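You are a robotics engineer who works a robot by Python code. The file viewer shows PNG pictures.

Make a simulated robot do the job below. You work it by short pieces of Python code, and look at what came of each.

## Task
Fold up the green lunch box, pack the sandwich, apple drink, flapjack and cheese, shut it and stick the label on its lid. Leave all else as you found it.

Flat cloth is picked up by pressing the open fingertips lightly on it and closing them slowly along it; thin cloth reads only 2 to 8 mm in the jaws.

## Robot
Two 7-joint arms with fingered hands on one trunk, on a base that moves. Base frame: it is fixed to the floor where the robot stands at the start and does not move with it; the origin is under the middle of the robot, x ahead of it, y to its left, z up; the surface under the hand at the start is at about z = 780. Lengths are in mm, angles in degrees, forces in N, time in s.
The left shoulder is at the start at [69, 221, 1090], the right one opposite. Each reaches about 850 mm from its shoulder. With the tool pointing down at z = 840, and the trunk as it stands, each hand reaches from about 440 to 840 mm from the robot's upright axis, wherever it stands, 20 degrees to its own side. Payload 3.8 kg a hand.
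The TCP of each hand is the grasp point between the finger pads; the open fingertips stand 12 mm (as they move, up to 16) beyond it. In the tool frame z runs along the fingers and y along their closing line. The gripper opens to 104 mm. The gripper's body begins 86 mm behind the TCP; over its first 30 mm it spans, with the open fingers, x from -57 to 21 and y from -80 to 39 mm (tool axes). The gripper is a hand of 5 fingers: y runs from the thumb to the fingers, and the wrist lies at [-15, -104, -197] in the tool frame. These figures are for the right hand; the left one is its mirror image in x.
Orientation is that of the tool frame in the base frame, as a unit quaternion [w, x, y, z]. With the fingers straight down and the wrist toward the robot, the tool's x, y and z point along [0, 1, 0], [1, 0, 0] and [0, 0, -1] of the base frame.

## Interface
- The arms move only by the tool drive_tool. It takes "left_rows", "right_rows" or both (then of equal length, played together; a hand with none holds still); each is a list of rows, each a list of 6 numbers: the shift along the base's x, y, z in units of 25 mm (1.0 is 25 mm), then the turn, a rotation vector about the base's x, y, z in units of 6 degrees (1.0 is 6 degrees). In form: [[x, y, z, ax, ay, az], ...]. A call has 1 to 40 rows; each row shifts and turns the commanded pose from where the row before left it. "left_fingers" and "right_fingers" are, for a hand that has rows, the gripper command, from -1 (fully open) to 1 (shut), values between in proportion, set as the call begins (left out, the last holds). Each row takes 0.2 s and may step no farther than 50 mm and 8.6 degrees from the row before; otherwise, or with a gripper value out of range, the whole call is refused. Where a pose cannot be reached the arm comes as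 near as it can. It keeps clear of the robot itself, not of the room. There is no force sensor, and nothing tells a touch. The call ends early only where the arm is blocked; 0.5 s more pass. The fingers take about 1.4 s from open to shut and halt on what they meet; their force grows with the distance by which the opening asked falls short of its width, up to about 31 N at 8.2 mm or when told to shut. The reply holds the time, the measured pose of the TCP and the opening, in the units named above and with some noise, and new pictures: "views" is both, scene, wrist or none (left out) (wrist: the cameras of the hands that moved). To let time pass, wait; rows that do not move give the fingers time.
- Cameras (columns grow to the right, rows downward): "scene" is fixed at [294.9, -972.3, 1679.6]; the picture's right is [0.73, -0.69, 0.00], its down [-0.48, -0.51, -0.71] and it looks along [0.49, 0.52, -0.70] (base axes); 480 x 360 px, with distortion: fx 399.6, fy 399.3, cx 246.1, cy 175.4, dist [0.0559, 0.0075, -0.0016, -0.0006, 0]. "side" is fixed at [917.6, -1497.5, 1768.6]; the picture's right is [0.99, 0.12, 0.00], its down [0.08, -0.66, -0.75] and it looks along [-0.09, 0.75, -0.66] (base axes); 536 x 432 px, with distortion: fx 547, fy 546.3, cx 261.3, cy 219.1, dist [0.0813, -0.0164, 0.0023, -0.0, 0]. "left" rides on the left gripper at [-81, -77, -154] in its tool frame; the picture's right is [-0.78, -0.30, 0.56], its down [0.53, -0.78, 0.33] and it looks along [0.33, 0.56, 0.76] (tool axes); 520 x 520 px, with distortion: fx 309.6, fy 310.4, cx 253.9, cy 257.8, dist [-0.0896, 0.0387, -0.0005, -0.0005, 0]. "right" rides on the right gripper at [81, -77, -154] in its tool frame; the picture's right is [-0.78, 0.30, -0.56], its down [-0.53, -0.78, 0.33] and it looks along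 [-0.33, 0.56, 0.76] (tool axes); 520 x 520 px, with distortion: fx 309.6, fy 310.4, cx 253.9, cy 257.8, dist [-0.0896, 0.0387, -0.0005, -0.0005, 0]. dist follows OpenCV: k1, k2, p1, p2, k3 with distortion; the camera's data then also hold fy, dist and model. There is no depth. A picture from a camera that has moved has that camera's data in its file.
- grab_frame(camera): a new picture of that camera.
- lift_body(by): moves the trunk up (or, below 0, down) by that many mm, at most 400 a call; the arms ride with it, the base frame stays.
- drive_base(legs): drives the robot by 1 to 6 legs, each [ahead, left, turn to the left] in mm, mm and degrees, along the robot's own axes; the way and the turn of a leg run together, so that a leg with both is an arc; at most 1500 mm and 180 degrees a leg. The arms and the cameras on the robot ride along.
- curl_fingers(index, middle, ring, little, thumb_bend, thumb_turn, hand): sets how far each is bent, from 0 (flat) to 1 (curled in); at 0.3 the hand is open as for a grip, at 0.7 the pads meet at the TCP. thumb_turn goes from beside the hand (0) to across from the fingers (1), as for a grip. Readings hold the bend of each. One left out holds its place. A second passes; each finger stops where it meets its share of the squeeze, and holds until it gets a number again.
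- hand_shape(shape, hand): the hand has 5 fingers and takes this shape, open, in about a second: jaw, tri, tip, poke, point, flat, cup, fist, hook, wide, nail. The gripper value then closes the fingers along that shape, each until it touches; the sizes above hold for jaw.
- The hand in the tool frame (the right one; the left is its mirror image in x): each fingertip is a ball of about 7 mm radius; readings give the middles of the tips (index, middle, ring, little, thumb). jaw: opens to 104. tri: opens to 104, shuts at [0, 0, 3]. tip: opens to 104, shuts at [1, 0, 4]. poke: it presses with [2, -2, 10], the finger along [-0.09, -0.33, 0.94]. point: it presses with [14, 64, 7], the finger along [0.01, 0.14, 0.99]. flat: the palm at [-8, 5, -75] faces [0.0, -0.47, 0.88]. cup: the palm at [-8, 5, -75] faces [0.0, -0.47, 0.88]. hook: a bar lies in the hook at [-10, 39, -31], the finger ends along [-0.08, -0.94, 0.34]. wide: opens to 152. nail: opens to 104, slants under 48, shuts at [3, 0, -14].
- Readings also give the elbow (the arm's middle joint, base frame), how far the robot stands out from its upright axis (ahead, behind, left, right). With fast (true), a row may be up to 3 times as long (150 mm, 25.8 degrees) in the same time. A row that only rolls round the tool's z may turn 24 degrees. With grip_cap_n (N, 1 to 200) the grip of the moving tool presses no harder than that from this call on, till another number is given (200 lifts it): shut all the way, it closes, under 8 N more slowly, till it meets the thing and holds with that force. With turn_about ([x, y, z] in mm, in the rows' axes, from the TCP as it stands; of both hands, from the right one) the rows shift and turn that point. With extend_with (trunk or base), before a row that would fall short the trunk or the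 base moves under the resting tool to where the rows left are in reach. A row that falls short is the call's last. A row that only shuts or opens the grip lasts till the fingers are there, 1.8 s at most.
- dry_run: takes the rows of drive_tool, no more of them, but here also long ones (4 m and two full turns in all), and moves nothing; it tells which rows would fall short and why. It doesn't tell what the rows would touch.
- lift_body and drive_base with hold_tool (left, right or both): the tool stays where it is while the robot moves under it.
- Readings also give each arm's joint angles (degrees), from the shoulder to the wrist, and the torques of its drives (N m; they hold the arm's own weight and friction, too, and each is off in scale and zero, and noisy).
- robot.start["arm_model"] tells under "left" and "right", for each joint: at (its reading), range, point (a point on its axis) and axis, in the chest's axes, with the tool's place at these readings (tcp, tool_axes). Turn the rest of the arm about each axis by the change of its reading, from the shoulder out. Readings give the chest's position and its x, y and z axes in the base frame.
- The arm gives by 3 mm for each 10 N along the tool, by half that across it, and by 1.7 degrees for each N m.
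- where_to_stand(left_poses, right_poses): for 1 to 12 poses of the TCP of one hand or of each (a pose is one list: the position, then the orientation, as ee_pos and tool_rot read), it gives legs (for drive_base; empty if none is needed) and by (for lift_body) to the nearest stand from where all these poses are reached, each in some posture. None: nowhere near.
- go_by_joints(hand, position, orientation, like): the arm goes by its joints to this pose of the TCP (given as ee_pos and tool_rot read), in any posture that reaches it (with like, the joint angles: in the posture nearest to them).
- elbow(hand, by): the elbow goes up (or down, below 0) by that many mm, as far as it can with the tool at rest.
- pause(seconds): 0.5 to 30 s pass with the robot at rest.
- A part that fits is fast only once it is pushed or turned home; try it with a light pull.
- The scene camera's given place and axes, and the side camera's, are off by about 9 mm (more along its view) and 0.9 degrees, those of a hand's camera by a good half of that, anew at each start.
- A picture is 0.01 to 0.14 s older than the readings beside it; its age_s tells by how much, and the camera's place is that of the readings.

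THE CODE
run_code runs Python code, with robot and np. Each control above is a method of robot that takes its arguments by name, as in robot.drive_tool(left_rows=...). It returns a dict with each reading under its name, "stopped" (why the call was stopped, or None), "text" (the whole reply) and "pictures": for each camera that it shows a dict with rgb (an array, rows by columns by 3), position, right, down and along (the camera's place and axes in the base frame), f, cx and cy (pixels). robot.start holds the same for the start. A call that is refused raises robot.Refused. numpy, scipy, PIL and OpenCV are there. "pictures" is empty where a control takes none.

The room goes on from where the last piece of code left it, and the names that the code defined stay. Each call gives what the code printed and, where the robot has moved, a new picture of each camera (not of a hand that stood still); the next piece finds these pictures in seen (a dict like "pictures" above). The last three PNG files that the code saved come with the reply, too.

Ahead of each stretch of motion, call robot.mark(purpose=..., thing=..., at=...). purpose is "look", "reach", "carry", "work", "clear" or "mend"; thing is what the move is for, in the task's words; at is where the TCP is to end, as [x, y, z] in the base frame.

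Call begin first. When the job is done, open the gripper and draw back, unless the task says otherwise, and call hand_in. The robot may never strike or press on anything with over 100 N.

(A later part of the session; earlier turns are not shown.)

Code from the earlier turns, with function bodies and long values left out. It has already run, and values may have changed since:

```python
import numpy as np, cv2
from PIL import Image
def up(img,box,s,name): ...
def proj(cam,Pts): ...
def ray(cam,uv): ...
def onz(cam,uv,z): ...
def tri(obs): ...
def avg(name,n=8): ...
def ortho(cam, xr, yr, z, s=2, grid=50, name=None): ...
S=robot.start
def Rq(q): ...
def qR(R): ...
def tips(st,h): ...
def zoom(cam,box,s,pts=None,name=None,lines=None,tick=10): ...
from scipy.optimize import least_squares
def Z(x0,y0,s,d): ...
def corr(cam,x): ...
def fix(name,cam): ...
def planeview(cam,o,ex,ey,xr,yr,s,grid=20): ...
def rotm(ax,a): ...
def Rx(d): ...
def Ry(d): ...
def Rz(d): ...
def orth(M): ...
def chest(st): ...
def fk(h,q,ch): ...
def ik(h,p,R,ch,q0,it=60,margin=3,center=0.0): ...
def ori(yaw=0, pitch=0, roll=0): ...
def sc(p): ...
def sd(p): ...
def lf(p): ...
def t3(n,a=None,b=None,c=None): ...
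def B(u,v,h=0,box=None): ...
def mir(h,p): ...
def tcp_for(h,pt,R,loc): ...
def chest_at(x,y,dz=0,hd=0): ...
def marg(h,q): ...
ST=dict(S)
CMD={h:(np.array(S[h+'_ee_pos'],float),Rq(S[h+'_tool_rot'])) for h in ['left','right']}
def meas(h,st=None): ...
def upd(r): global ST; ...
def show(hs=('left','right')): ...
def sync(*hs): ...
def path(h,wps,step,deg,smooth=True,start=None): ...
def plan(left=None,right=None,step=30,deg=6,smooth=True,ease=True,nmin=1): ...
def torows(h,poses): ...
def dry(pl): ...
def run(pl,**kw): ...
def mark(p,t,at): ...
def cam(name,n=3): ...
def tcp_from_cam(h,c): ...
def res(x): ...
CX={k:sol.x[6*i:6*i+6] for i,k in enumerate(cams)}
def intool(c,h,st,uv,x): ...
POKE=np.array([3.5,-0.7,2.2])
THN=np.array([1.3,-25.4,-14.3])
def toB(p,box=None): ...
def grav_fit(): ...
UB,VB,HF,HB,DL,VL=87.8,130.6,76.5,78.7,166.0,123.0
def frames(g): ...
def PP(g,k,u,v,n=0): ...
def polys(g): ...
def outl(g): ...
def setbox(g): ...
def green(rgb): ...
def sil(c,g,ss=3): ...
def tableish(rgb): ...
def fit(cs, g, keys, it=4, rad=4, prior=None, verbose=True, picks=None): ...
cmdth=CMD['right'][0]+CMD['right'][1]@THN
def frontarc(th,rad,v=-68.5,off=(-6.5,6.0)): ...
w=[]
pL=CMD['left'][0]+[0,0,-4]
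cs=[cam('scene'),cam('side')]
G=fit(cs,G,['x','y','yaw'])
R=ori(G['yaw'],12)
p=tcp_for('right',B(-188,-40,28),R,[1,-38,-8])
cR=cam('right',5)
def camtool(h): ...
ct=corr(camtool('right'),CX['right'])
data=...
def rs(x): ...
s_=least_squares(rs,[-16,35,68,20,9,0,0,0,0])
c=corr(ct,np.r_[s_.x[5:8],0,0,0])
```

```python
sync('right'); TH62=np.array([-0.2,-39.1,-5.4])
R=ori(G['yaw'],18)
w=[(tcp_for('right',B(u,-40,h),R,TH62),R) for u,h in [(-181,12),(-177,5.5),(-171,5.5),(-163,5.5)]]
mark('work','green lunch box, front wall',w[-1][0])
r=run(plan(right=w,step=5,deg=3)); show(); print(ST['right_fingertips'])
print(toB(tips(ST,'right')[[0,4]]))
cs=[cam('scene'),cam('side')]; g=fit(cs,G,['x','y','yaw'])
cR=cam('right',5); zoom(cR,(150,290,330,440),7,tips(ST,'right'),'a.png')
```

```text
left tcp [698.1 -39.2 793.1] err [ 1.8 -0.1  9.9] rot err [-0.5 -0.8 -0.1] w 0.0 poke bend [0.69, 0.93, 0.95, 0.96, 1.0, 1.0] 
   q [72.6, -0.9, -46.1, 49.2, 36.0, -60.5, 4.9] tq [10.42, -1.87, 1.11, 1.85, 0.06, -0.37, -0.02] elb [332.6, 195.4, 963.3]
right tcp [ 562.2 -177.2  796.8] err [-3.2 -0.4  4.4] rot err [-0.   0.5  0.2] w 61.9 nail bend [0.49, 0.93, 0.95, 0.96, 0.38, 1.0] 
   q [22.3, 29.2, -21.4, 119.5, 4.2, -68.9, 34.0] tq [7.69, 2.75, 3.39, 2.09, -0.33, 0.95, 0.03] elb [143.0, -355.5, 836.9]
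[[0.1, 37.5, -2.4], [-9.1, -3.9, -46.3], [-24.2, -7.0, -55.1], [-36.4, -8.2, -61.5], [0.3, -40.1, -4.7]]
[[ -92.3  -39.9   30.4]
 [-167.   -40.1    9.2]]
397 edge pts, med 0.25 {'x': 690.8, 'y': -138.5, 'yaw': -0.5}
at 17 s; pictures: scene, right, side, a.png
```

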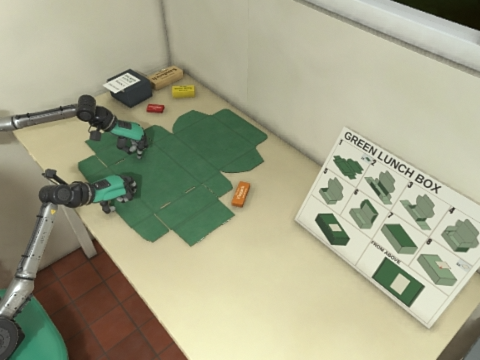

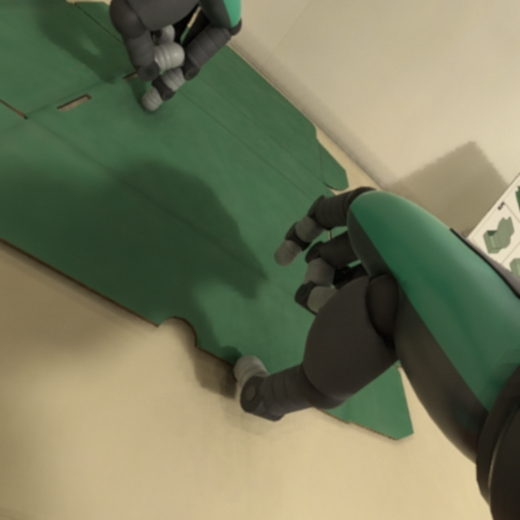

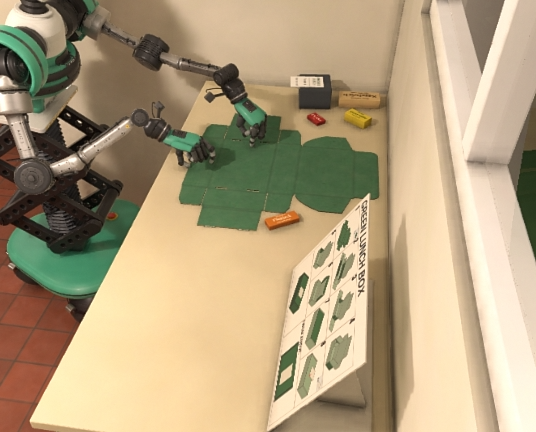

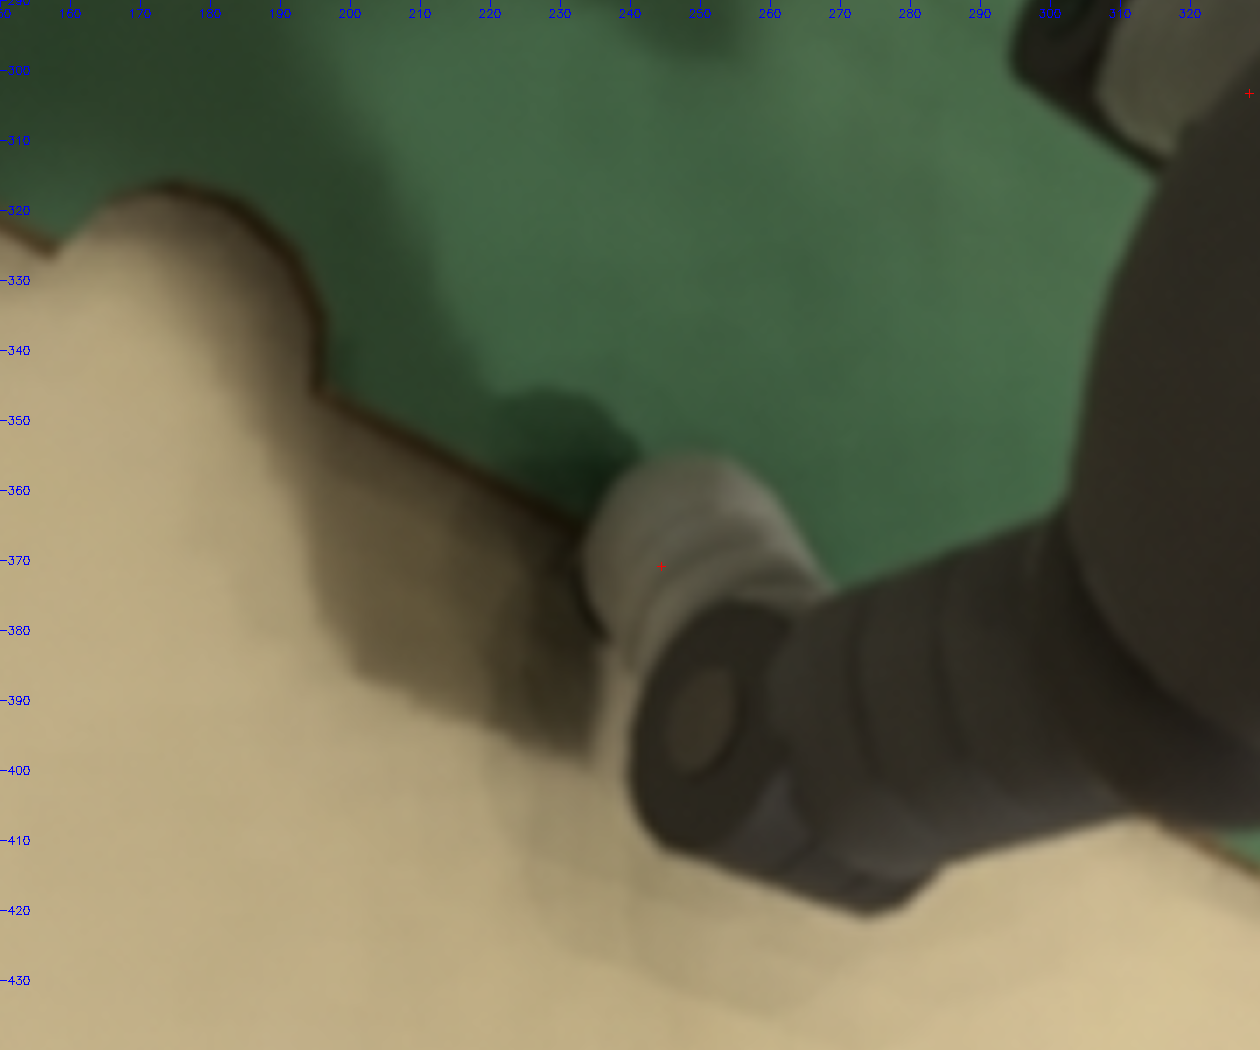

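```python
G=g; setbox(G)
w=[]
for u,h,a in [(-164.5,9.5,18),(-164.3,15,17),(-163,22,15),(-160.5,30,13)]:
    R=ori(G['yaw'],a); w.append((tcp_for('right',B(u,-40,h),R,TH62),R))
mark('work','green lunch box, front wall',w[-1][0])
r=run(plan(right=w,step=4,deg=3)); show(['right']); print(ST['right_fingertips'])
print(toB(tips(ST,'right')[[0,4]]))
cs=[cam('scene'),cam('side')]; g=fit(cs,G,['x','y','yaw'])
cR=cam('right',5); zoom(cR,(0,100,440,470),3,lines=outl(g),name='a.png',tick=20)
```

```text
right tcp [ 568.6 -179.8  811.7] err [-0.7 -2.4 -1.8] rot err [-0.1 -0.1  0.2] w 61.8 nail bend [0.49, 0.93, 0.95, 0.96, 0.38, 1.0] 
   q [27.8, 28.2, -21.0, 117.8, 9.6, -75.7, 31.3] tq [11.05, 2.66, 5.17, 5.62, -0.53, 0.81, 0.04] elb [167.7, -347.9, 842.4]
[[0.1, 37.5, -2.4], [-9.1, -3.9, -46.3], [-24.2, -7.0, -55.1], [-36.4, -8.2, -61.5], [0.4, -39.1, -5.0]]
[[ -85.9  -42.    42.5]
 [-161.1  -42.    27.7]]
391 edge pts, med 0.25 {'x': 693.1, 'y': -138.7, 'yaw': 0.0}
at 19 s; pictures: scene, right, side, a.png
```

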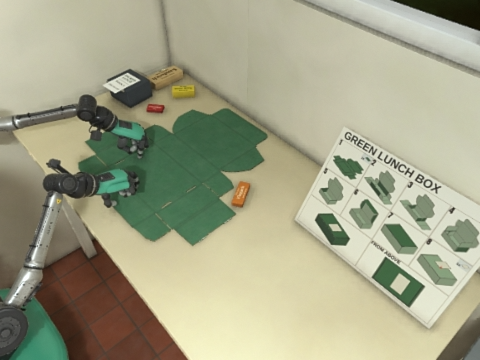

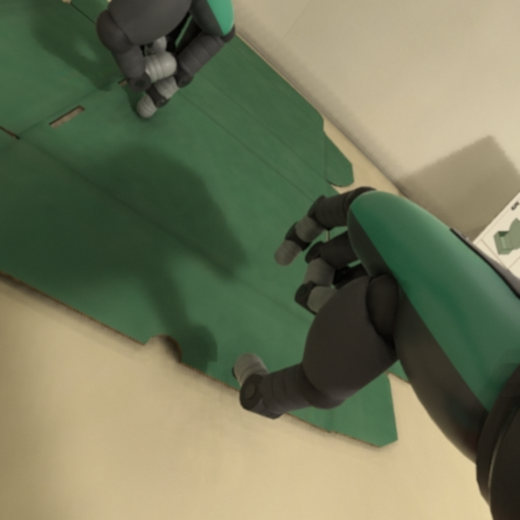

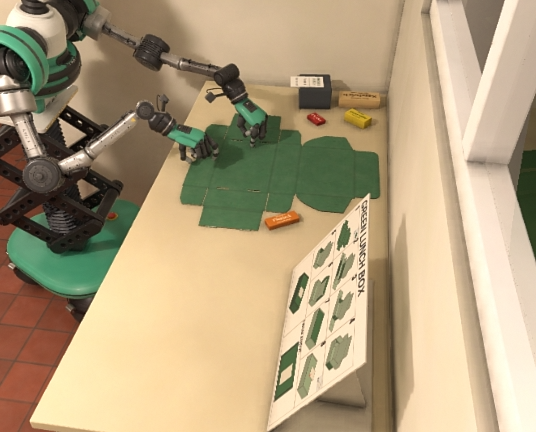

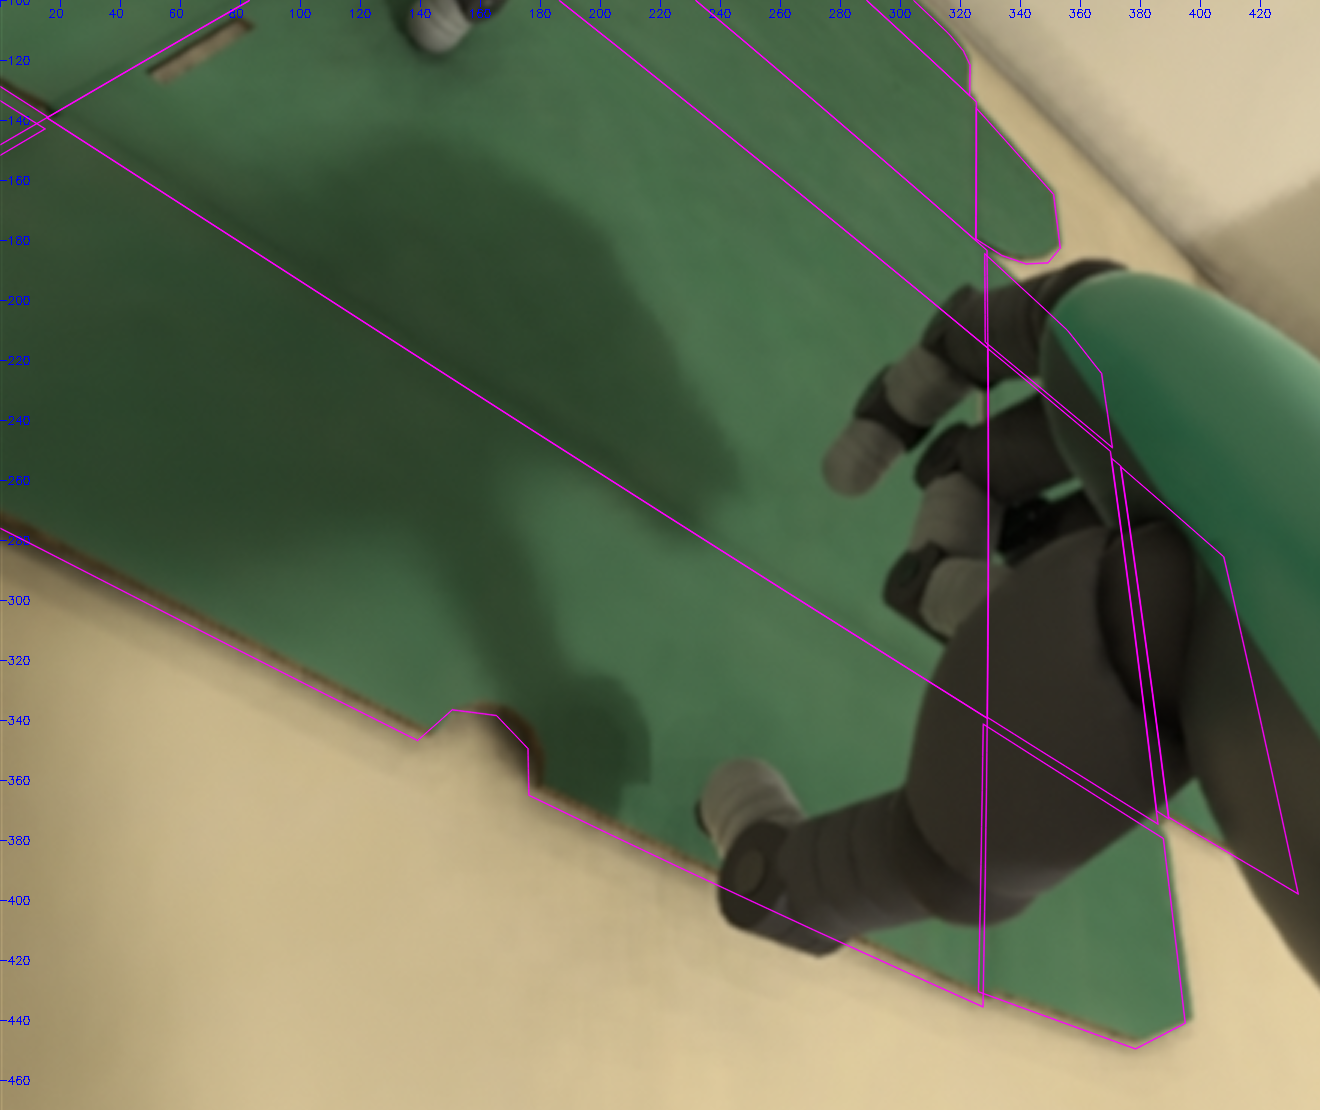

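```python
G=g; setbox(G)
sync('right')
RLd=ori(-38,-10)
pL=tcp_for('left',B(-112,-10,45),RLd,POKE)-np.array([38,-135,0])
RRw=ori(35,18); pR=np.array([560,-235,880.])
pl=plan(left=[(CMD['left'][0]+[-8,2,32],CMD['left'][1]),(pL,RLd)],right=[(CMD['right'][0]+[-2,-10,25],ori(8,14)),(pR,RRw)],step=25)
dry(pl)
mark('reach','green lunch box',pL)
r=run(pl); show()
mark('reach','green lunch box',pL+[38,-135,0])
r=upd(robot.drive_base(legs=[[38,-135,0]])); print(r['robot x, y, heading'],r['chest position']); sync('left','right')
r=upd(robot.hand_shape(shape='flat',hand='right')); print(r['right_fingertips'],r['right_bend']); show()
```

```text
dry: every row is in reach
left fingertips at the last pose, as now bent (base frame): [[549.0, -16.0, 823.0], [557.0, -8.0, 875.0], [566.0, 5.0, 883.0], [573.0, 15.0, 889.0], [548.0, -20.0, 869.0]]
right fingertips at the last pose, as now bent (base frame): [[589.0, -214.0, 896.0], [550.0, -252.0, 925.0], [555.0, -268.0, 931.0], [559.0, -279.0, 938.0], [528.0, -256.0, 874.0]]
left tcp [548.1  -9.7 830.8] err [2.  1.9 3.8] rot err [-0.2 -0.2 -0.1] w 0.0 poke bend [0.71, 0.93, 0.95, 0.96, 1.0, 1.0] 
   q [61.8, 14.7, -47.0, 93.0, 41.3, -89.3, 13.4] tq [16.28, -2.54, 5.7, 4.33, -0.03, 0.49, -0.06] elb [302.2, 275.8, 920.5]
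right tcp [ 560.8 -235.   879.3] err [ 0.8  0.  -0.7] rot err [-0.1  0.1 -0. ] w 61.8 nail bend [0.49, 0.93, 0.95, 0.96, 0.38, 1.0] 
   q [27.2, 45.6, -4.1, 113.6, 64.7, -64.1, -12.8] tq [10.55, 6.94, 6.69, 4.23, 0.11, 1.07, 0.06] elb [152.8, -432.4, 895.5]
[35.4, -136.5, 0.2] [68.4, -133.8, 1097.1]
[[11.0, 92.0, -19.5], [-10.7, 98.0, -12.7], [-31.7, 88.1, -15.2], [-53.4, 64.8, -28.0], [49.8, 51.6, -47.3]] [0.04, 0.05, 0.09, 0.17, 0.33, 0.09]
left tcp [ 587.1 -145.9  830.6] err [ 0.1 -0.3 -0.2] rot err [0. 0. 0.] w 0.0 poke bend [0.71, 0.93, 0.95, 0.96, 1.0, 1.0] 
   q [62.0, 14.4, -47.1, 92.5, 41.4, -89.6, 13.4] tq [15.55, -2.28, 5.56, 4.79, -0.05, 0.58, -0.05] elb [342.3, 137.2, 919.9]
right tcp [ 596.8 -370.   880.8] err [ 0.2 -0.4 -0.2] rot err [0.1 0.1 0. ] w 96.2 flat bend [0.04, 0.05, 0.09, 0.17, 0.33, 0.09] 
   q [27.3, 45.6, -4.1, 113.6, 64.7, -64.1, -12.8] tq [10.82, 6.19, 6.92, 4.18, 0.25, 1.22, 0.03] elb [191.4, -563.0, 900.5]
at 25 s; pictures: scene, right, left, side
```

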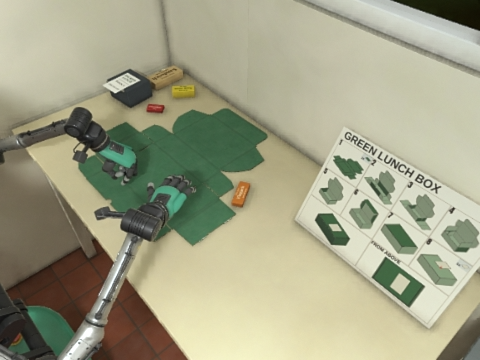

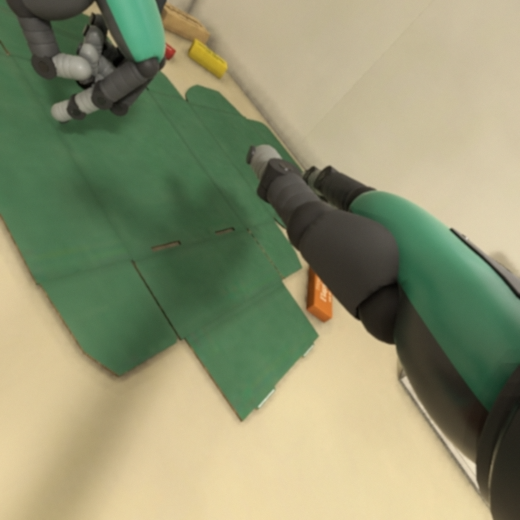

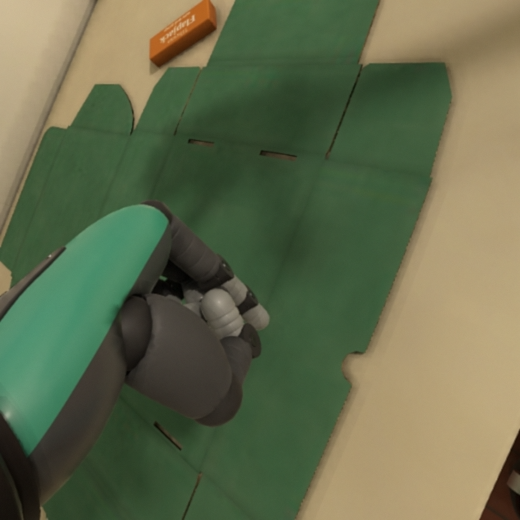

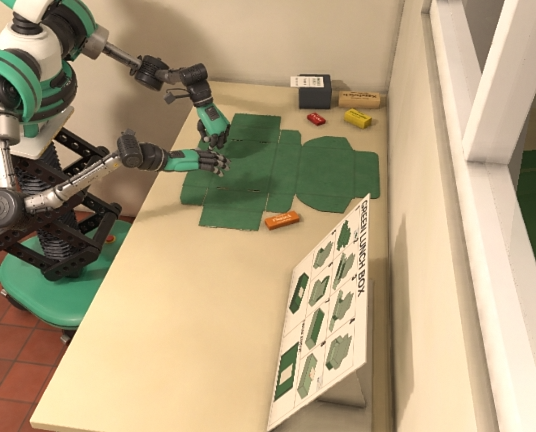

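```python
cs=[cam('scene'),cam('side')]; G=fit(cs,G,['x','y','yaw']); setbox(G)
t0=B(-108,-10,0); RLd=CMD['left'][1]
def Lp(dx,h,R=RLd): return (tcp_for('left',t0+[dx,0,h],R,POKE),R)
pl=plan(left=[Lp(0,16),Lp(0,5.5)],step=14)
mark('reach','green lunch box',pl['left'][-1][0]); r=run(pl); show(['left']); print(toB(tips(ST,'left')[0]))
pl=plan(left=[Lp(-70,5.5),Lp(-135,5.5),Lp(-165,2.5),Lp(-203,-2)],step=16)
dry(pl)
mark('carry','green lunch box',pl['left'][-1][0]); r=run(pl); show(['left']); print(tips(ST,'left')[0],ST['right_fingertips'],ST['right_bend'])
cs=[cam('scene'),cam('side')]; g=dict(G,x=G['x']-203)
a=zoom(cs[0],(10,110,240,300),4,lines=outl(g)); b=zoom(cs[1],(100,70,330,260),4,lines=outl(g))
Image.fromarray(np.hstack([a,b])).save('a.png')
```

```text
388 edge pts, med 0.25 {'x': 693.2, 'y': -138.7, 'yaw': -0.0}
left tcp [ 590.4 -148.3  793.1] err [ 2.2 -1.7  5.6] rot err [-0.2 -0.4  0.1] w 0.0 poke bend [0.72, 0.93, 0.95, 0.96, 1.0, 1.0] 
   q [59.0, 14.5, -48.6, 90.1, 39.1, -84.4, 12.2] tq [8.93, -1.06, 1.83, 2.89, 0.6, -0.31, 0.0] elb [330.7, 139.7, 908.1]
[-106.7   -9.8   11.4]
dry: every row is in reach
left fingertips at the last pose, as now bent (base frame): [[380.0, -148.0, 779.0], [393.0, -142.0, 828.0], [402.0, -129.0, 836.0], [408.0, -119.0, 842.0], [384.0, -154.0, 822.0]]
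left tcp [ 383.8 -146.5  782.4] err [-1.4  0.1  2.4] rot err [ 0.2 -0.   0. ] w 0.0 poke bend [0.71, 0.93, 0.95, 0.96, 1.0, 1.0] 
   q [40.6, 26.1, -57.2, 131.9, 27.5, -96.7, 33.6] tq [8.83, -1.17, 4.44, 4.64, -0.24, 0.53, -0.01] elb [252.7, 193.7, 857.1]
[ 382.3 -147.7  779.6] [[11.7, 96.2, -24.3], [-10.4, 105.8, -19.7], [-32.4, 96.8, -24.0], [-54.7, 75.1, -36.4], [40.7, 56.5, -47.7]] [0.0, 0.0, 0.0, 0.0, 0.7, 0.0]
at 29 s; pictures: scene, right, left, side, a.png
```

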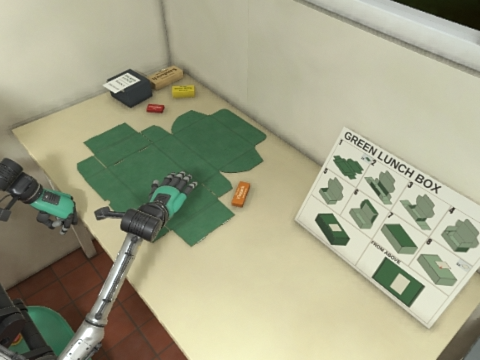

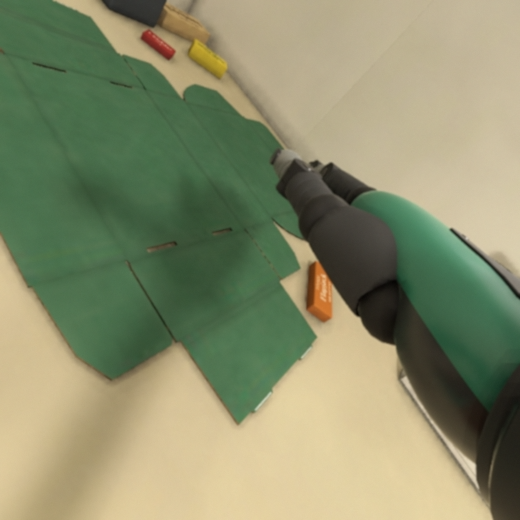

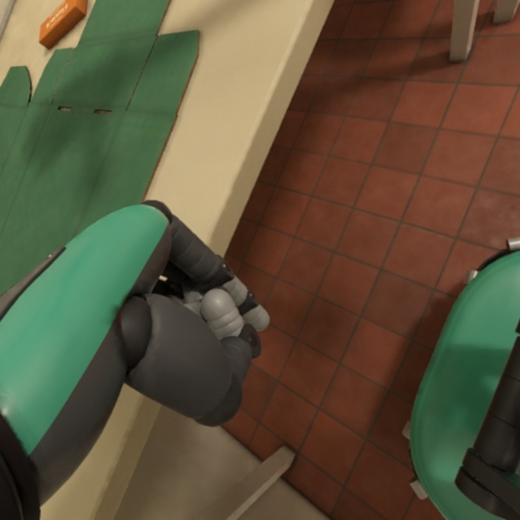

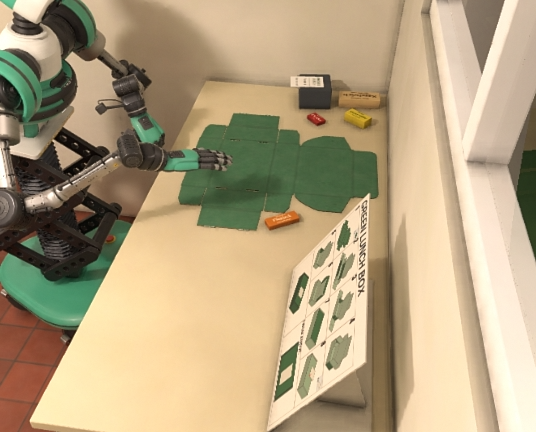

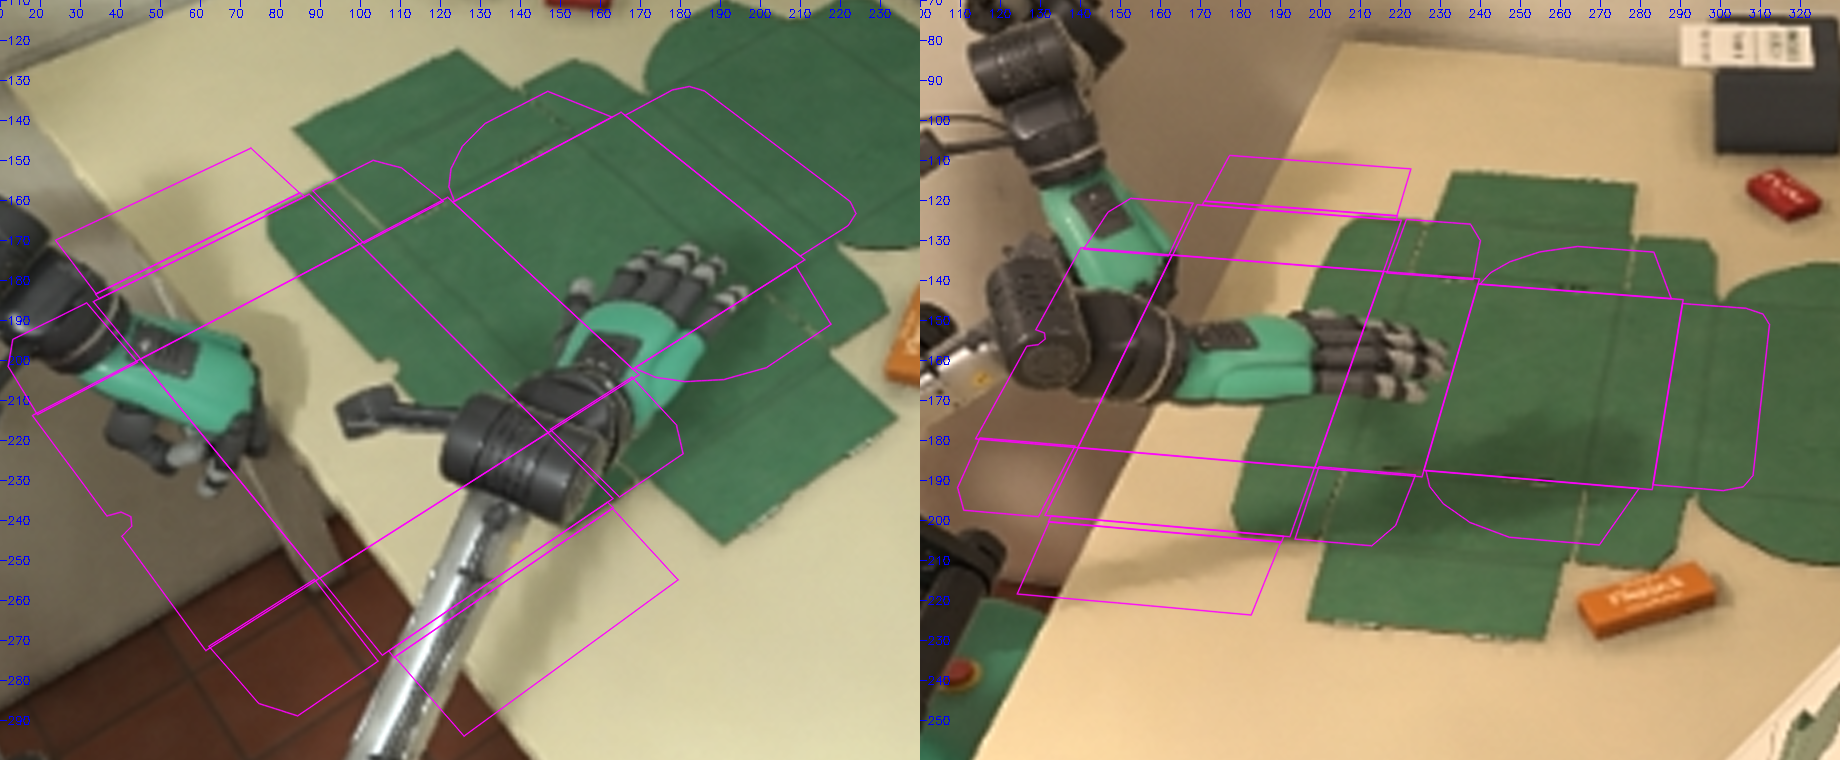

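```python
ZT=779.3
G=fit(cs,dict(G,x=688,yaw=1.5),['x','y','yaw'],it=6); setbox(G)
MIDF=np.array([-10.4,105.8,-19.7]); IDXF=np.array([11.7,96.2,-24.3])
yw=50; Rf=ori(yw,12); t0=B(70,-15,0)
def Rp(p,R,loc=MIDF): return (tcp_for('right',p,R,loc),R)
RL1=ori(-45,8)
pl=plan(left=[(CMD['left'][0]+[0,12,35],ori(-40,-3)),(tcp_for('left',[385,-70,830],RL1,POKE),RL1)],right=[Rp(t0+[-8,-12,45],ori(48,13)),Rp(t0+[0,0,16],Rf),Rp(t0+[0,0,2],Rf)],step=22)
dry(pl)
mark('mend','green lunch box',pl['right'][-1][0]); r=run(pl); show(); print(toB(tips(ST,'right')),ST['right_fingertips'])
```

```text
423 edge pts, med 0.25 {'x': 688.1, 'y': -138.4, 'yaw': 0.1}
dry: left hand would fall short: row 8, 9, 10, 11, 12 (row 8: joint 4 at its end (1 is at the shoulder); short by 10.0 mm and 2.0 degrees; the last pose is in reach with the trunk moved by 50.0 mm; with extend_with the robot looks for a place from which the rows are in reach)
left fingertips at the last pose, as now bent (base frame): [[385.0, -70.0, 830.0], [385.0, -54.0, 879.0], [394.0, -40.0, 886.0], [400.0, -29.0, 892.0], [376.0, -66.0, 873.0]]
right fingertips at the last pose, as now bent (base frame): [[735.0, -147.0, 783.0], [760.0, -153.0, 780.0], [770.0, -175.0, 783.0], [772.0, -208.0, 790.0], [685.0, -162.0, 797.0]]
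left tcp [ 384.9 -119.3  824.7] err [ -2.8 -51.5  -7.6] rot err [4.8 5.3 3.1] w 0.0 poke bend [0.71, 0.93, 0.95, 0.96, 1.0, 1.0] 
   q [36.4, 37.2, -49.3, 143.8, 30.3, -87.6, 30.0] tq [8.06, 0.03, 3.89, 4.19, -0.39, 0.59, 0.02] elb [226.6, 243.2, 871.2]
right tcp [ 666.1 -243.4  800.7] err [-20.2 -20.6  60.7] rot err [ 1.4 -1.2 -4. ] w 0.0 flat bend [0.0, 0.0, 0.0, 0.0, 0.7, 0.0] 
   q [46.1, 27.3, -27.1, 89.5, 57.3, -61.3, -22.8] tq [14.79, 2.05, 6.2, 5.66, 0.35, 1.11, 0.06] elb [277.0, -479.3, 884.5]
[[ 30.4 -33.9  68.1]
 [ 53.6 -41.8  65.9]
 [ 62.6 -64.1  67.9]
 [ 61.9 -96.9  74.7]
 [-21.1 -45.5  81.3]] [[11.7, 96.2, -24.3], [-10.4, 105.8, -19.7], [-32.4, 96.8, -24.0], [-54.7, 75.1, -36.4], [40.7, 56.5, -47.7]]
at 32 s; pictures: scene, right, left, side
```

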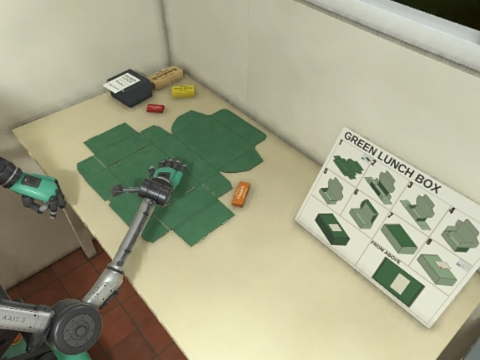

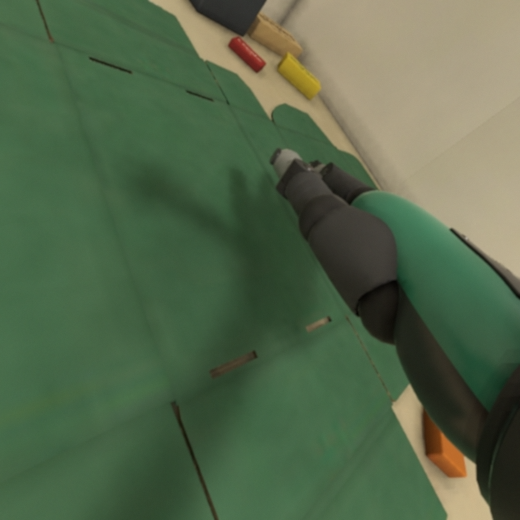

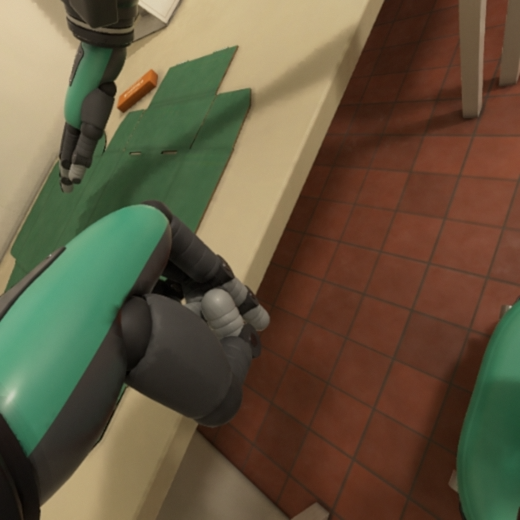

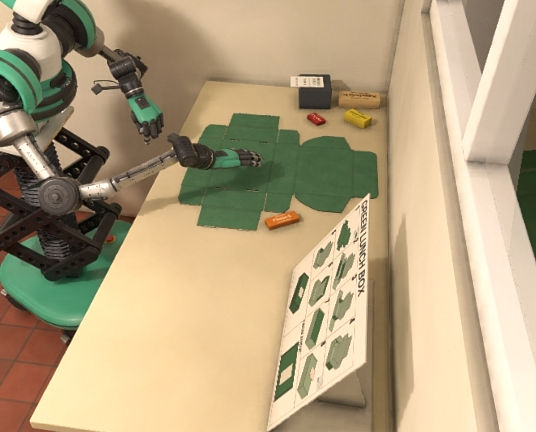

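```python
print(r['text'][:400])
def run(pl,force=False,**kw):
    n=len(next(iter(pl.values())))
    for i in range(0,n,40):
        rows={h+'_rows':torows(h,pl[h][i:i+40]) for h in pl}
        d=robot.dry_run(**rows)
        if not d['text'].startswith('every row is in reach') and not force:
            print('NOT RUN:',d['text'].split('\n')[0]); raise RuntimeError('out of reach')
        r=upd(robot.drive_tool(**rows,**kw))
        first=r['text'].split('\n')[0]
        if r.get('stopped') or not first.startswith('clock'):
            print('NOTE:',first)
        for h in pl: CMD[h]=pl[h][i:i+40][-1]
        if r.get('stopped'): raise RuntimeError('stopped')
    return r
sync('left','right')
RL1=ori(-38,-10)
pl=plan(left=[(tcp_for('left',[394,-85,826],RL1,POKE),RL1)],right=[Rp(t0+[-2,-3,20],Rf),Rp(t0+[0,0,2.5],Rf)],step=16)
mark('mend','green lunch box',pl['right'][-1][0]); r=run(pl); show(); print(toB(tips(ST,'right')),ST['right_fingertips'])
```

```text
clock: 31.6
left_ee_pos: [384.9, -119.3, 824.7]
left_tool_rot: [0.007, 0.913, 0.408, 0.002]
left_width: 0.0
left_shape: poke
left_bend: [0.71, 0.93, 0.95, 0.96, 1.0, 1.0]
left_fingertips: [[-1.9, 0.1, 2.8], [9.5, -4.2, -47.0], [25.1, -7.0, -55.0], [37.3, -8.8, -60.9], [-6.6, -3.1, -40.8]]
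left_joint angles: [36.4, 37.2, -49.3, 143.8, 30.3, -87.6, 30.0]
left_joint torques: [8.06, 0.03, 3.89, 4.19, 
left tcp [398.5 -83.1 829.1] err [ 1.5 -0.2  1.1] rot err [-0.1  0.3 -0.1] w 0.0 poke bend [0.71, 0.93, 0.95, 0.96, 1.0, 1.0] 
   q [41.9, 35.6, -44.7, 138.3, 41.3, -99.0, 29.9] tq [8.97, 1.71, 5.02, 3.97, -0.3, 0.52, -0.05] elb [249.9, 238.2, 885.1]
right tcp [ 685.7 -224.2  744.8] err [-0.6 -1.4  4.3] rot err [ 0.5 -0.3 -0. ] w 96.1 flat bend [0.0, 0.0, 0.0, 0.0, 0.7, 0.0] 
   q [48.8, 21.4, -30.3, 75.1, 60.1, -56.5, -34.4] tq [13.72, 0.65, 4.38, 4.9, 0.29, 0.38, -0.03] elb [292.6, -447.5, 881.7]
[[ 46.1 -10.1  10.3]
 [ 70.5 -16.    9.9]
 [ 81.4 -38.4  10.6]
 [ 81.5 -71.   17.3]
 [ -4.8 -25.4  24.4]] [[11.6, 96.8, -24.3], [-10.9, 107.6, -21.5], [-33.7, 97.9, -24.4], [-54.7, 75.1, -36.4], [40.7, 56.5, -47.7]]
at 33 s; pictures: scene, right, left, side
```

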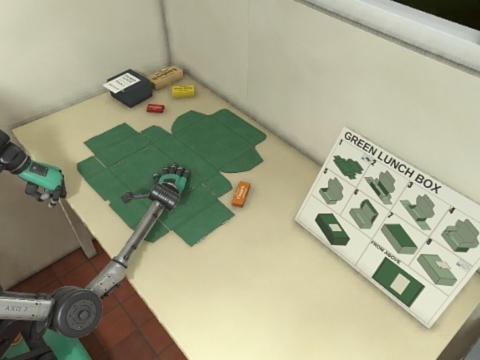

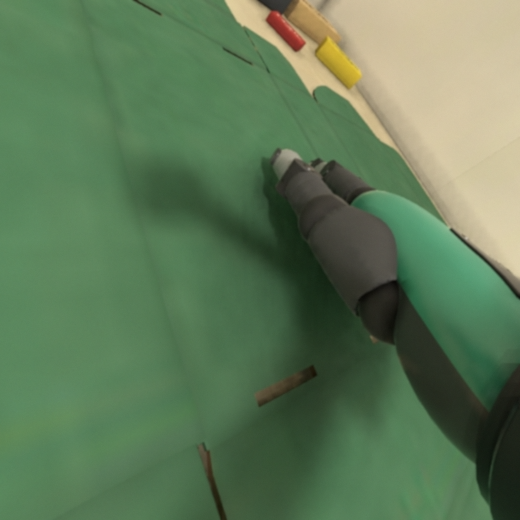

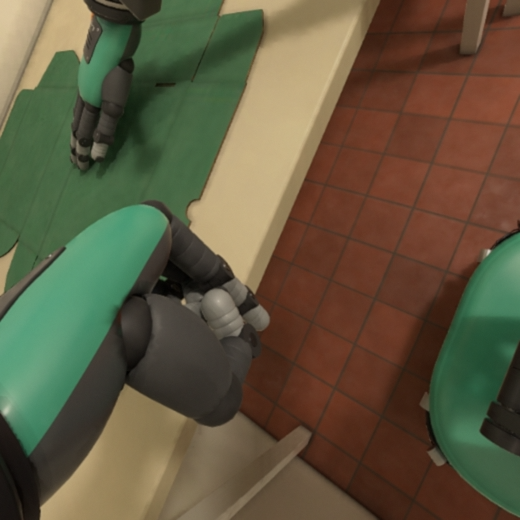

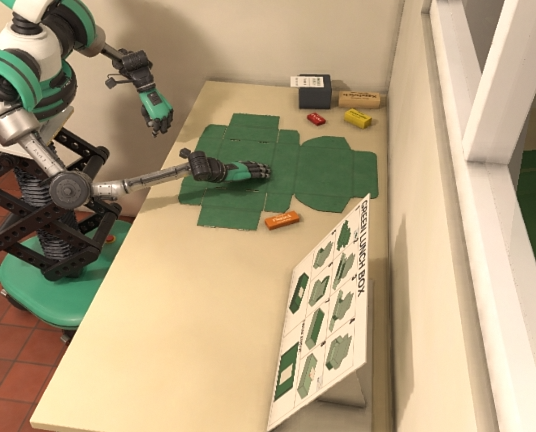

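```python
def Rd(dx): 
    R=ori(50-2.0*abs(dx)/198,12); return Rp(t0+[dx,0,1.5],R)
mark('carry','green lunch box',Rd(-198)[0])
r=run(plan(right=[Rd(-50)],step=15))
cs=[cam('scene',1),cam('side',1)]; g=fit(cs,dict(G,x=G['x']-48,yaw=-0.4),['x','y','yaw'],it=5)
n_ok=abs(g['x']-(G['x']-48))<8
a=zoom(cs[0],(10,100,280,300),3.5,lines=outl(g)); 
sl=sil(cs[0],g)>0.9; gr=(cs[0]['rgb'][...,1].astype(int)-cs[0]['rgb'][...,0])>12; frac=(gr&sl).sum()/sl.sum(); print(frac)
if n_ok and frac>0.85:
    r=run(plan(right=[Rd(-198)],step=20)); show()
    cs=[cam('scene'),cam('side')]; g=fit(cs,dict(g,x=g['x']-148,yaw=g['yaw']-1.4),['x','y','yaw'],it=5)
a=zoom(cs[0],(10,110,240,300),4,lines=outl(g)); b=zoom(cs[1],(100,70,330,260),4,lines=outl(g))
Image.fromarray(np.hstack([a,b])).save('a.png')
```

```text
437 edge pts, med 0.25 {'x': 645.7, 'y': -137.1, 'yaw': -0.9}
0.9071287247436897
left tcp [398.4 -82.8 828.7] err [1.4 0.1 0.7] rot err [-0.1  0.2 -0.1] w 0.0 poke bend [0.71, 0.93, 0.95, 0.96, 1.0, 1.0] 
   q [41.7, 35.8, -44.7, 138.5, 41.1, -98.7, 29.9] tq [9.96, 0.41, 4.58, 4.09, -0.26, 0.46, -0.02] elb [250.3, 240.0, 880.8]
right tcp [ 487.4 -221.2  743.4] err [ 1.5 -0.9  3.9] rot err [ 0.8 -1.1 -0.2] w 96.1 flat bend [0.0, 0.0, 0.0, 0.0, 0.7, 0.0] 
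   q [13.4, 39.7, -24.6, 124.4, 44.7, -53.7, -9.6] tq [3.49, 4.85, 3.17, 3.62, 0.22, -0.99, -0.04] elb [138.3, -532.1, 857.7]
376 edge pts, med 0.25 {'x': 506.0, 'y': -134.2, 'yaw': -3.6}
at 37 s; pictures: scene, right, side, a.png
```

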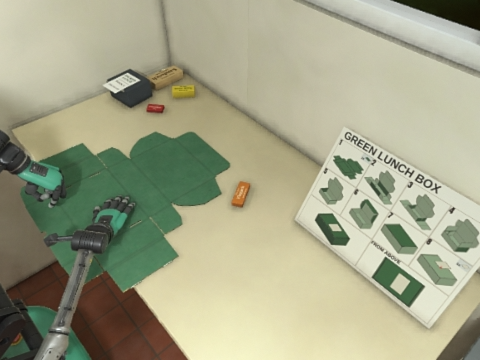

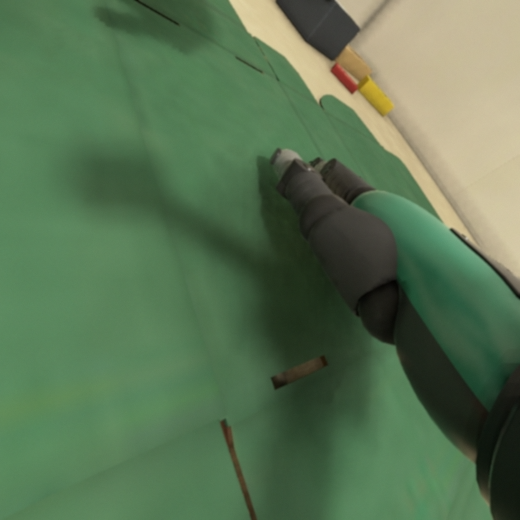

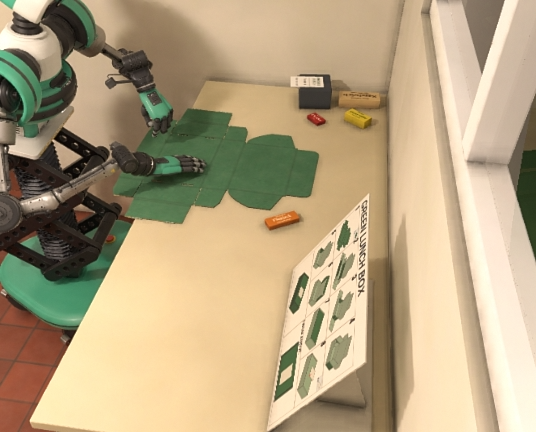

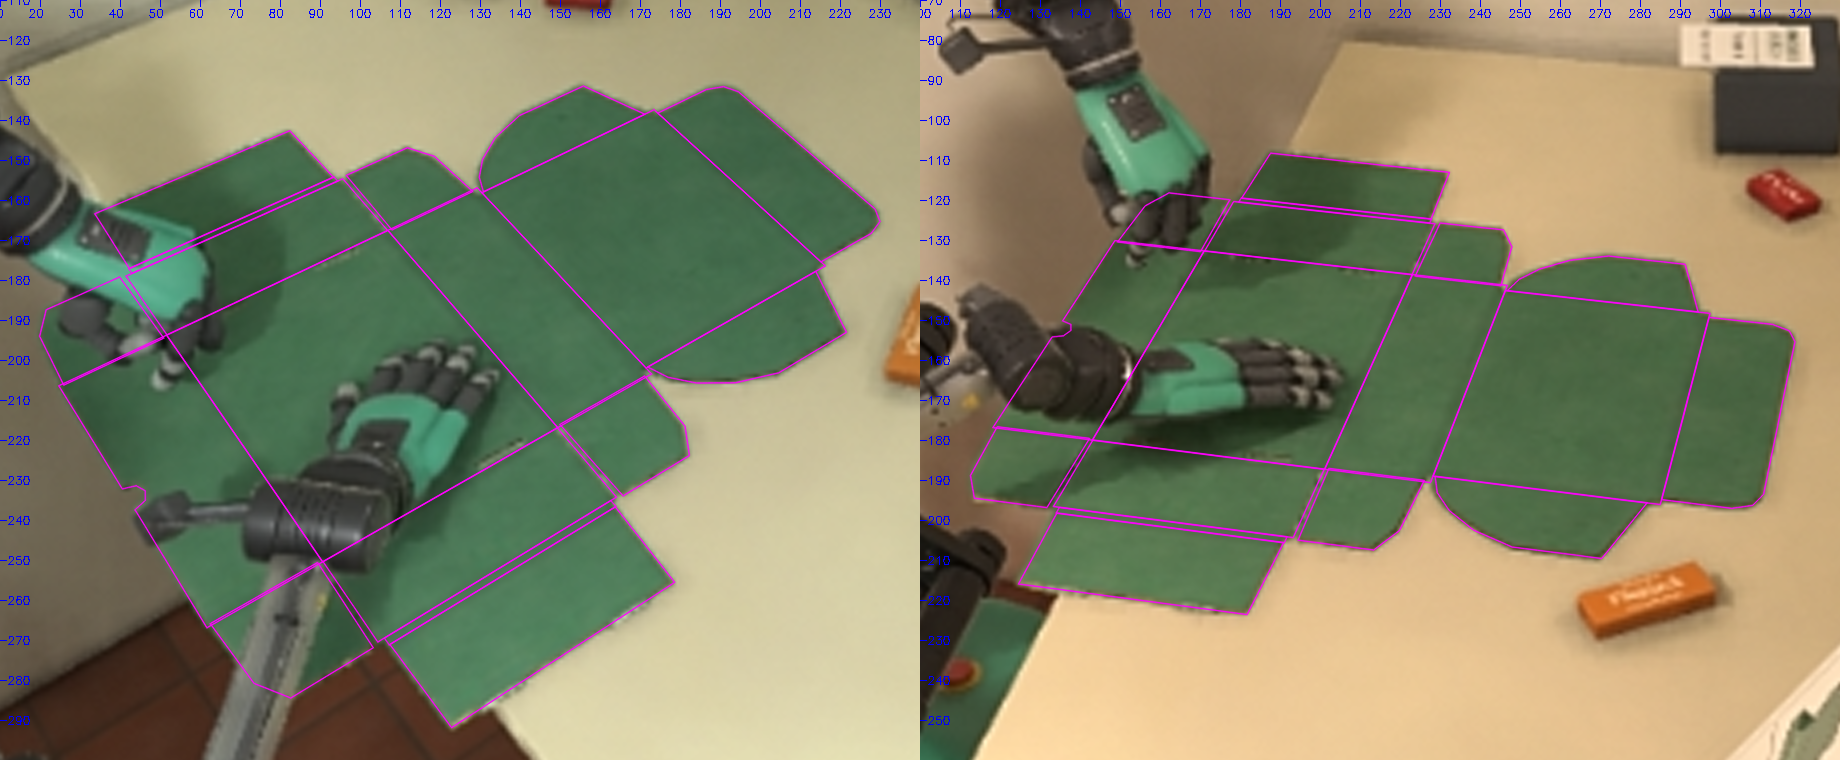

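```python
G=g
R=ori(49.7,12); pl=plan(right=[Rp(t0+[-216,0,1.5],R)],step=9)
mark('carry','green lunch box',pl['right'][-1][0]); r=run(pl)
cs=[cam('scene',2),cam('side',2)]; G=fit(cs,dict(G,x=G['x']-16,yaw=G['yaw']+1.3),['x','y','yaw'],it=5); setbox(G)
gam=65; Rin=ori(G['yaw']+gam,28-10)
wait=B(211,-209,14)
tipM=t0+[-216,0,0]
wR=[Rp(tipM+[3,-4,25],ori(51,13)),Rp(B(150,-130,45),ori(57,16),IDXF),Rp(B(205,-205,30),Rin,IDXF),Rp(wait,Rin,IDXF)]
wL=[(tcp_for('left',B(-108,45,12),RL1,POKE),RL1)]
pl=plan(right=wR,left=wL,step=24)
mark('reach','green lunch box, lid',pl['right'][-1][0]); r=run(pl); show(); print(toB(tips(ST,'right')),toB(tips(ST,'left')[0]))
```

```text
377 edge pts, med 0.25 {'x': 491.5, 'y': -133.5, 'yaw': -4.5}
left tcp [391.9 -79.4 794.4] err [ 1.4 -1.4  1.1] rot err [-0.1  0.1 -0.1] w 0.0 poke bend [0.71, 0.93, 0.95, 0.96, 1.0, 1.0] 
   q [36.4, 39.2, -47.0, 138.4, 36.4, -92.5, 29.0] tq [7.36, 1.81, 3.76, 4.28, -0.01, 0.5, 0.0] elb [221.7, 256.4, 881.7]
right tcp [ 653.7 -438.7  740.9] err [-0.4 -1.3  0.4] rot err [-0.2 -0.   0.3] w 0.0 flat bend [0.0, 0.0, 0.0, 0.0, 0.7, 0.0] 
   q [46.7, 37.9, -16.6, 59.7, 92.6, -72.2, -75.6] tq [15.34, 6.1, 5.46, 4.67, 0.89, 0.37, 0.02] elb [265.2, -527.9, 911.3]
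[[ 210.2 -209.9   13.2]
 [ 235.3 -209.3   12.2]
 [ 251.7 -227.    14.4]
 [ 260.6 -259.3   19.4]
 [ 165.1 -238.7   24.3]] [-105.    44.1   12.2]
at 41 s; pictures: scene, right, left, side
```

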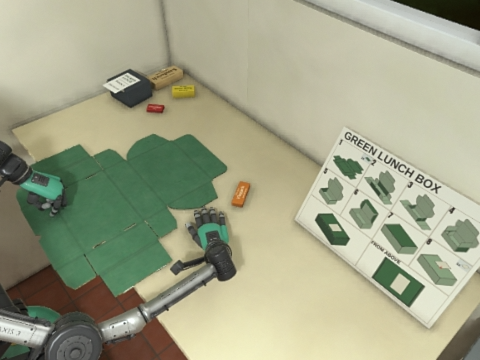

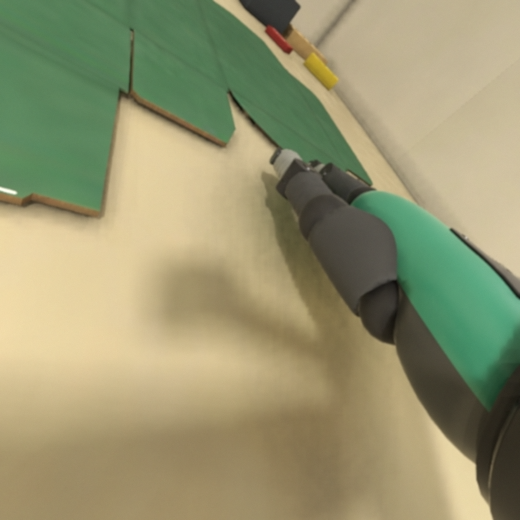

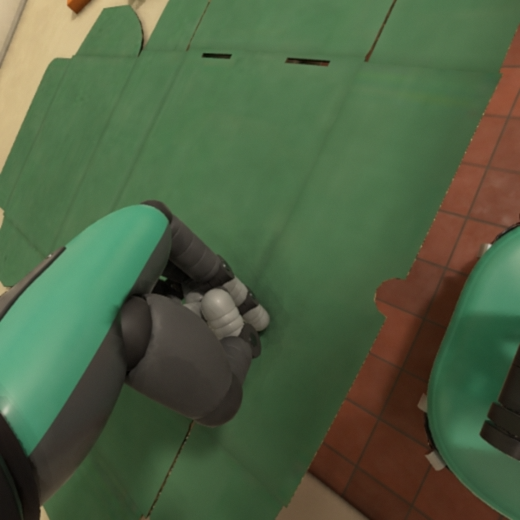

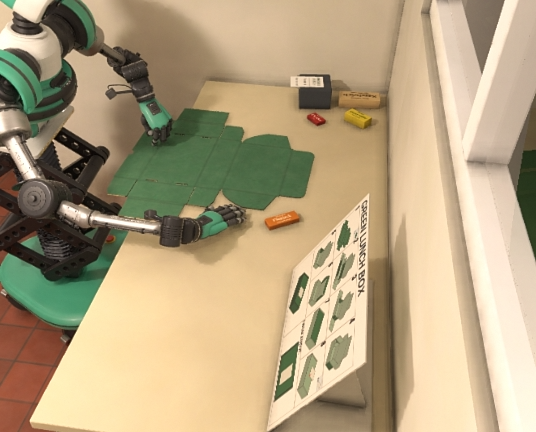

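```python
pl=plan(left=[(tcp_for('left',B(-108,45,-7),RL1,POKE),RL1)],step=5)
mark('work','green lunch box, lid',pl['left'][-1][0]); r=run(pl); show(['left']); print(toB(tips(ST,'left')[0]))
cs=[cam('scene'),cam('side')]; cR=cam('right')
g=fit(cs,dict(G,ry=-10,z=G['z']+8,K=-4,lid=-2,F=-5),['x','y','z','yaw','ry','K','lid'],it=6)
a=zoom(cs[0],(10,110,240,300),4,lines=outl(g)); b=zoom(cs[1],(100,70,330,260),4,lines=outl(g))
Image.fromarray(np.hstack([a,b])).save('a.png'); zoom(cR,(0,0,420,300),3,lines=outl(g),name='b.png',tick=20)
print(toB(PP(g,'dR',245,-189)),toB(PP(g,'eKR',145,-211)))
```

```text
left tcp [391.  -78.2 775.4] err [ 0.5 -0.2  1.1] rot err [-0.1  0.2 -0.1] w 0.0 poke bend [0.72, 0.93, 0.95, 0.96, 1.0, 1.0] 
   q [34.3, 40.3, -48.1, 137.3, 34.4, -89.2, 28.2] tq [7.41, 2.03, 3.8, 3.86, -0.22, 0.36, -0.02] elb [215.5, 257.1, 878.8]
[-106.8   46.2   -5.4]
333 edge pts, med 0.26 {'x': 487.1, 'y': -136.7, 'z': 800.8, 'yaw': -4.2, 'ry': -17.0, 'K': -1.9, 'lid': -0.7}
[ 233.  -191.    87.3] [ 136.3 -213.6   62.2]
at 43 s; pictures: scene, left, side, a.png, b.png
```

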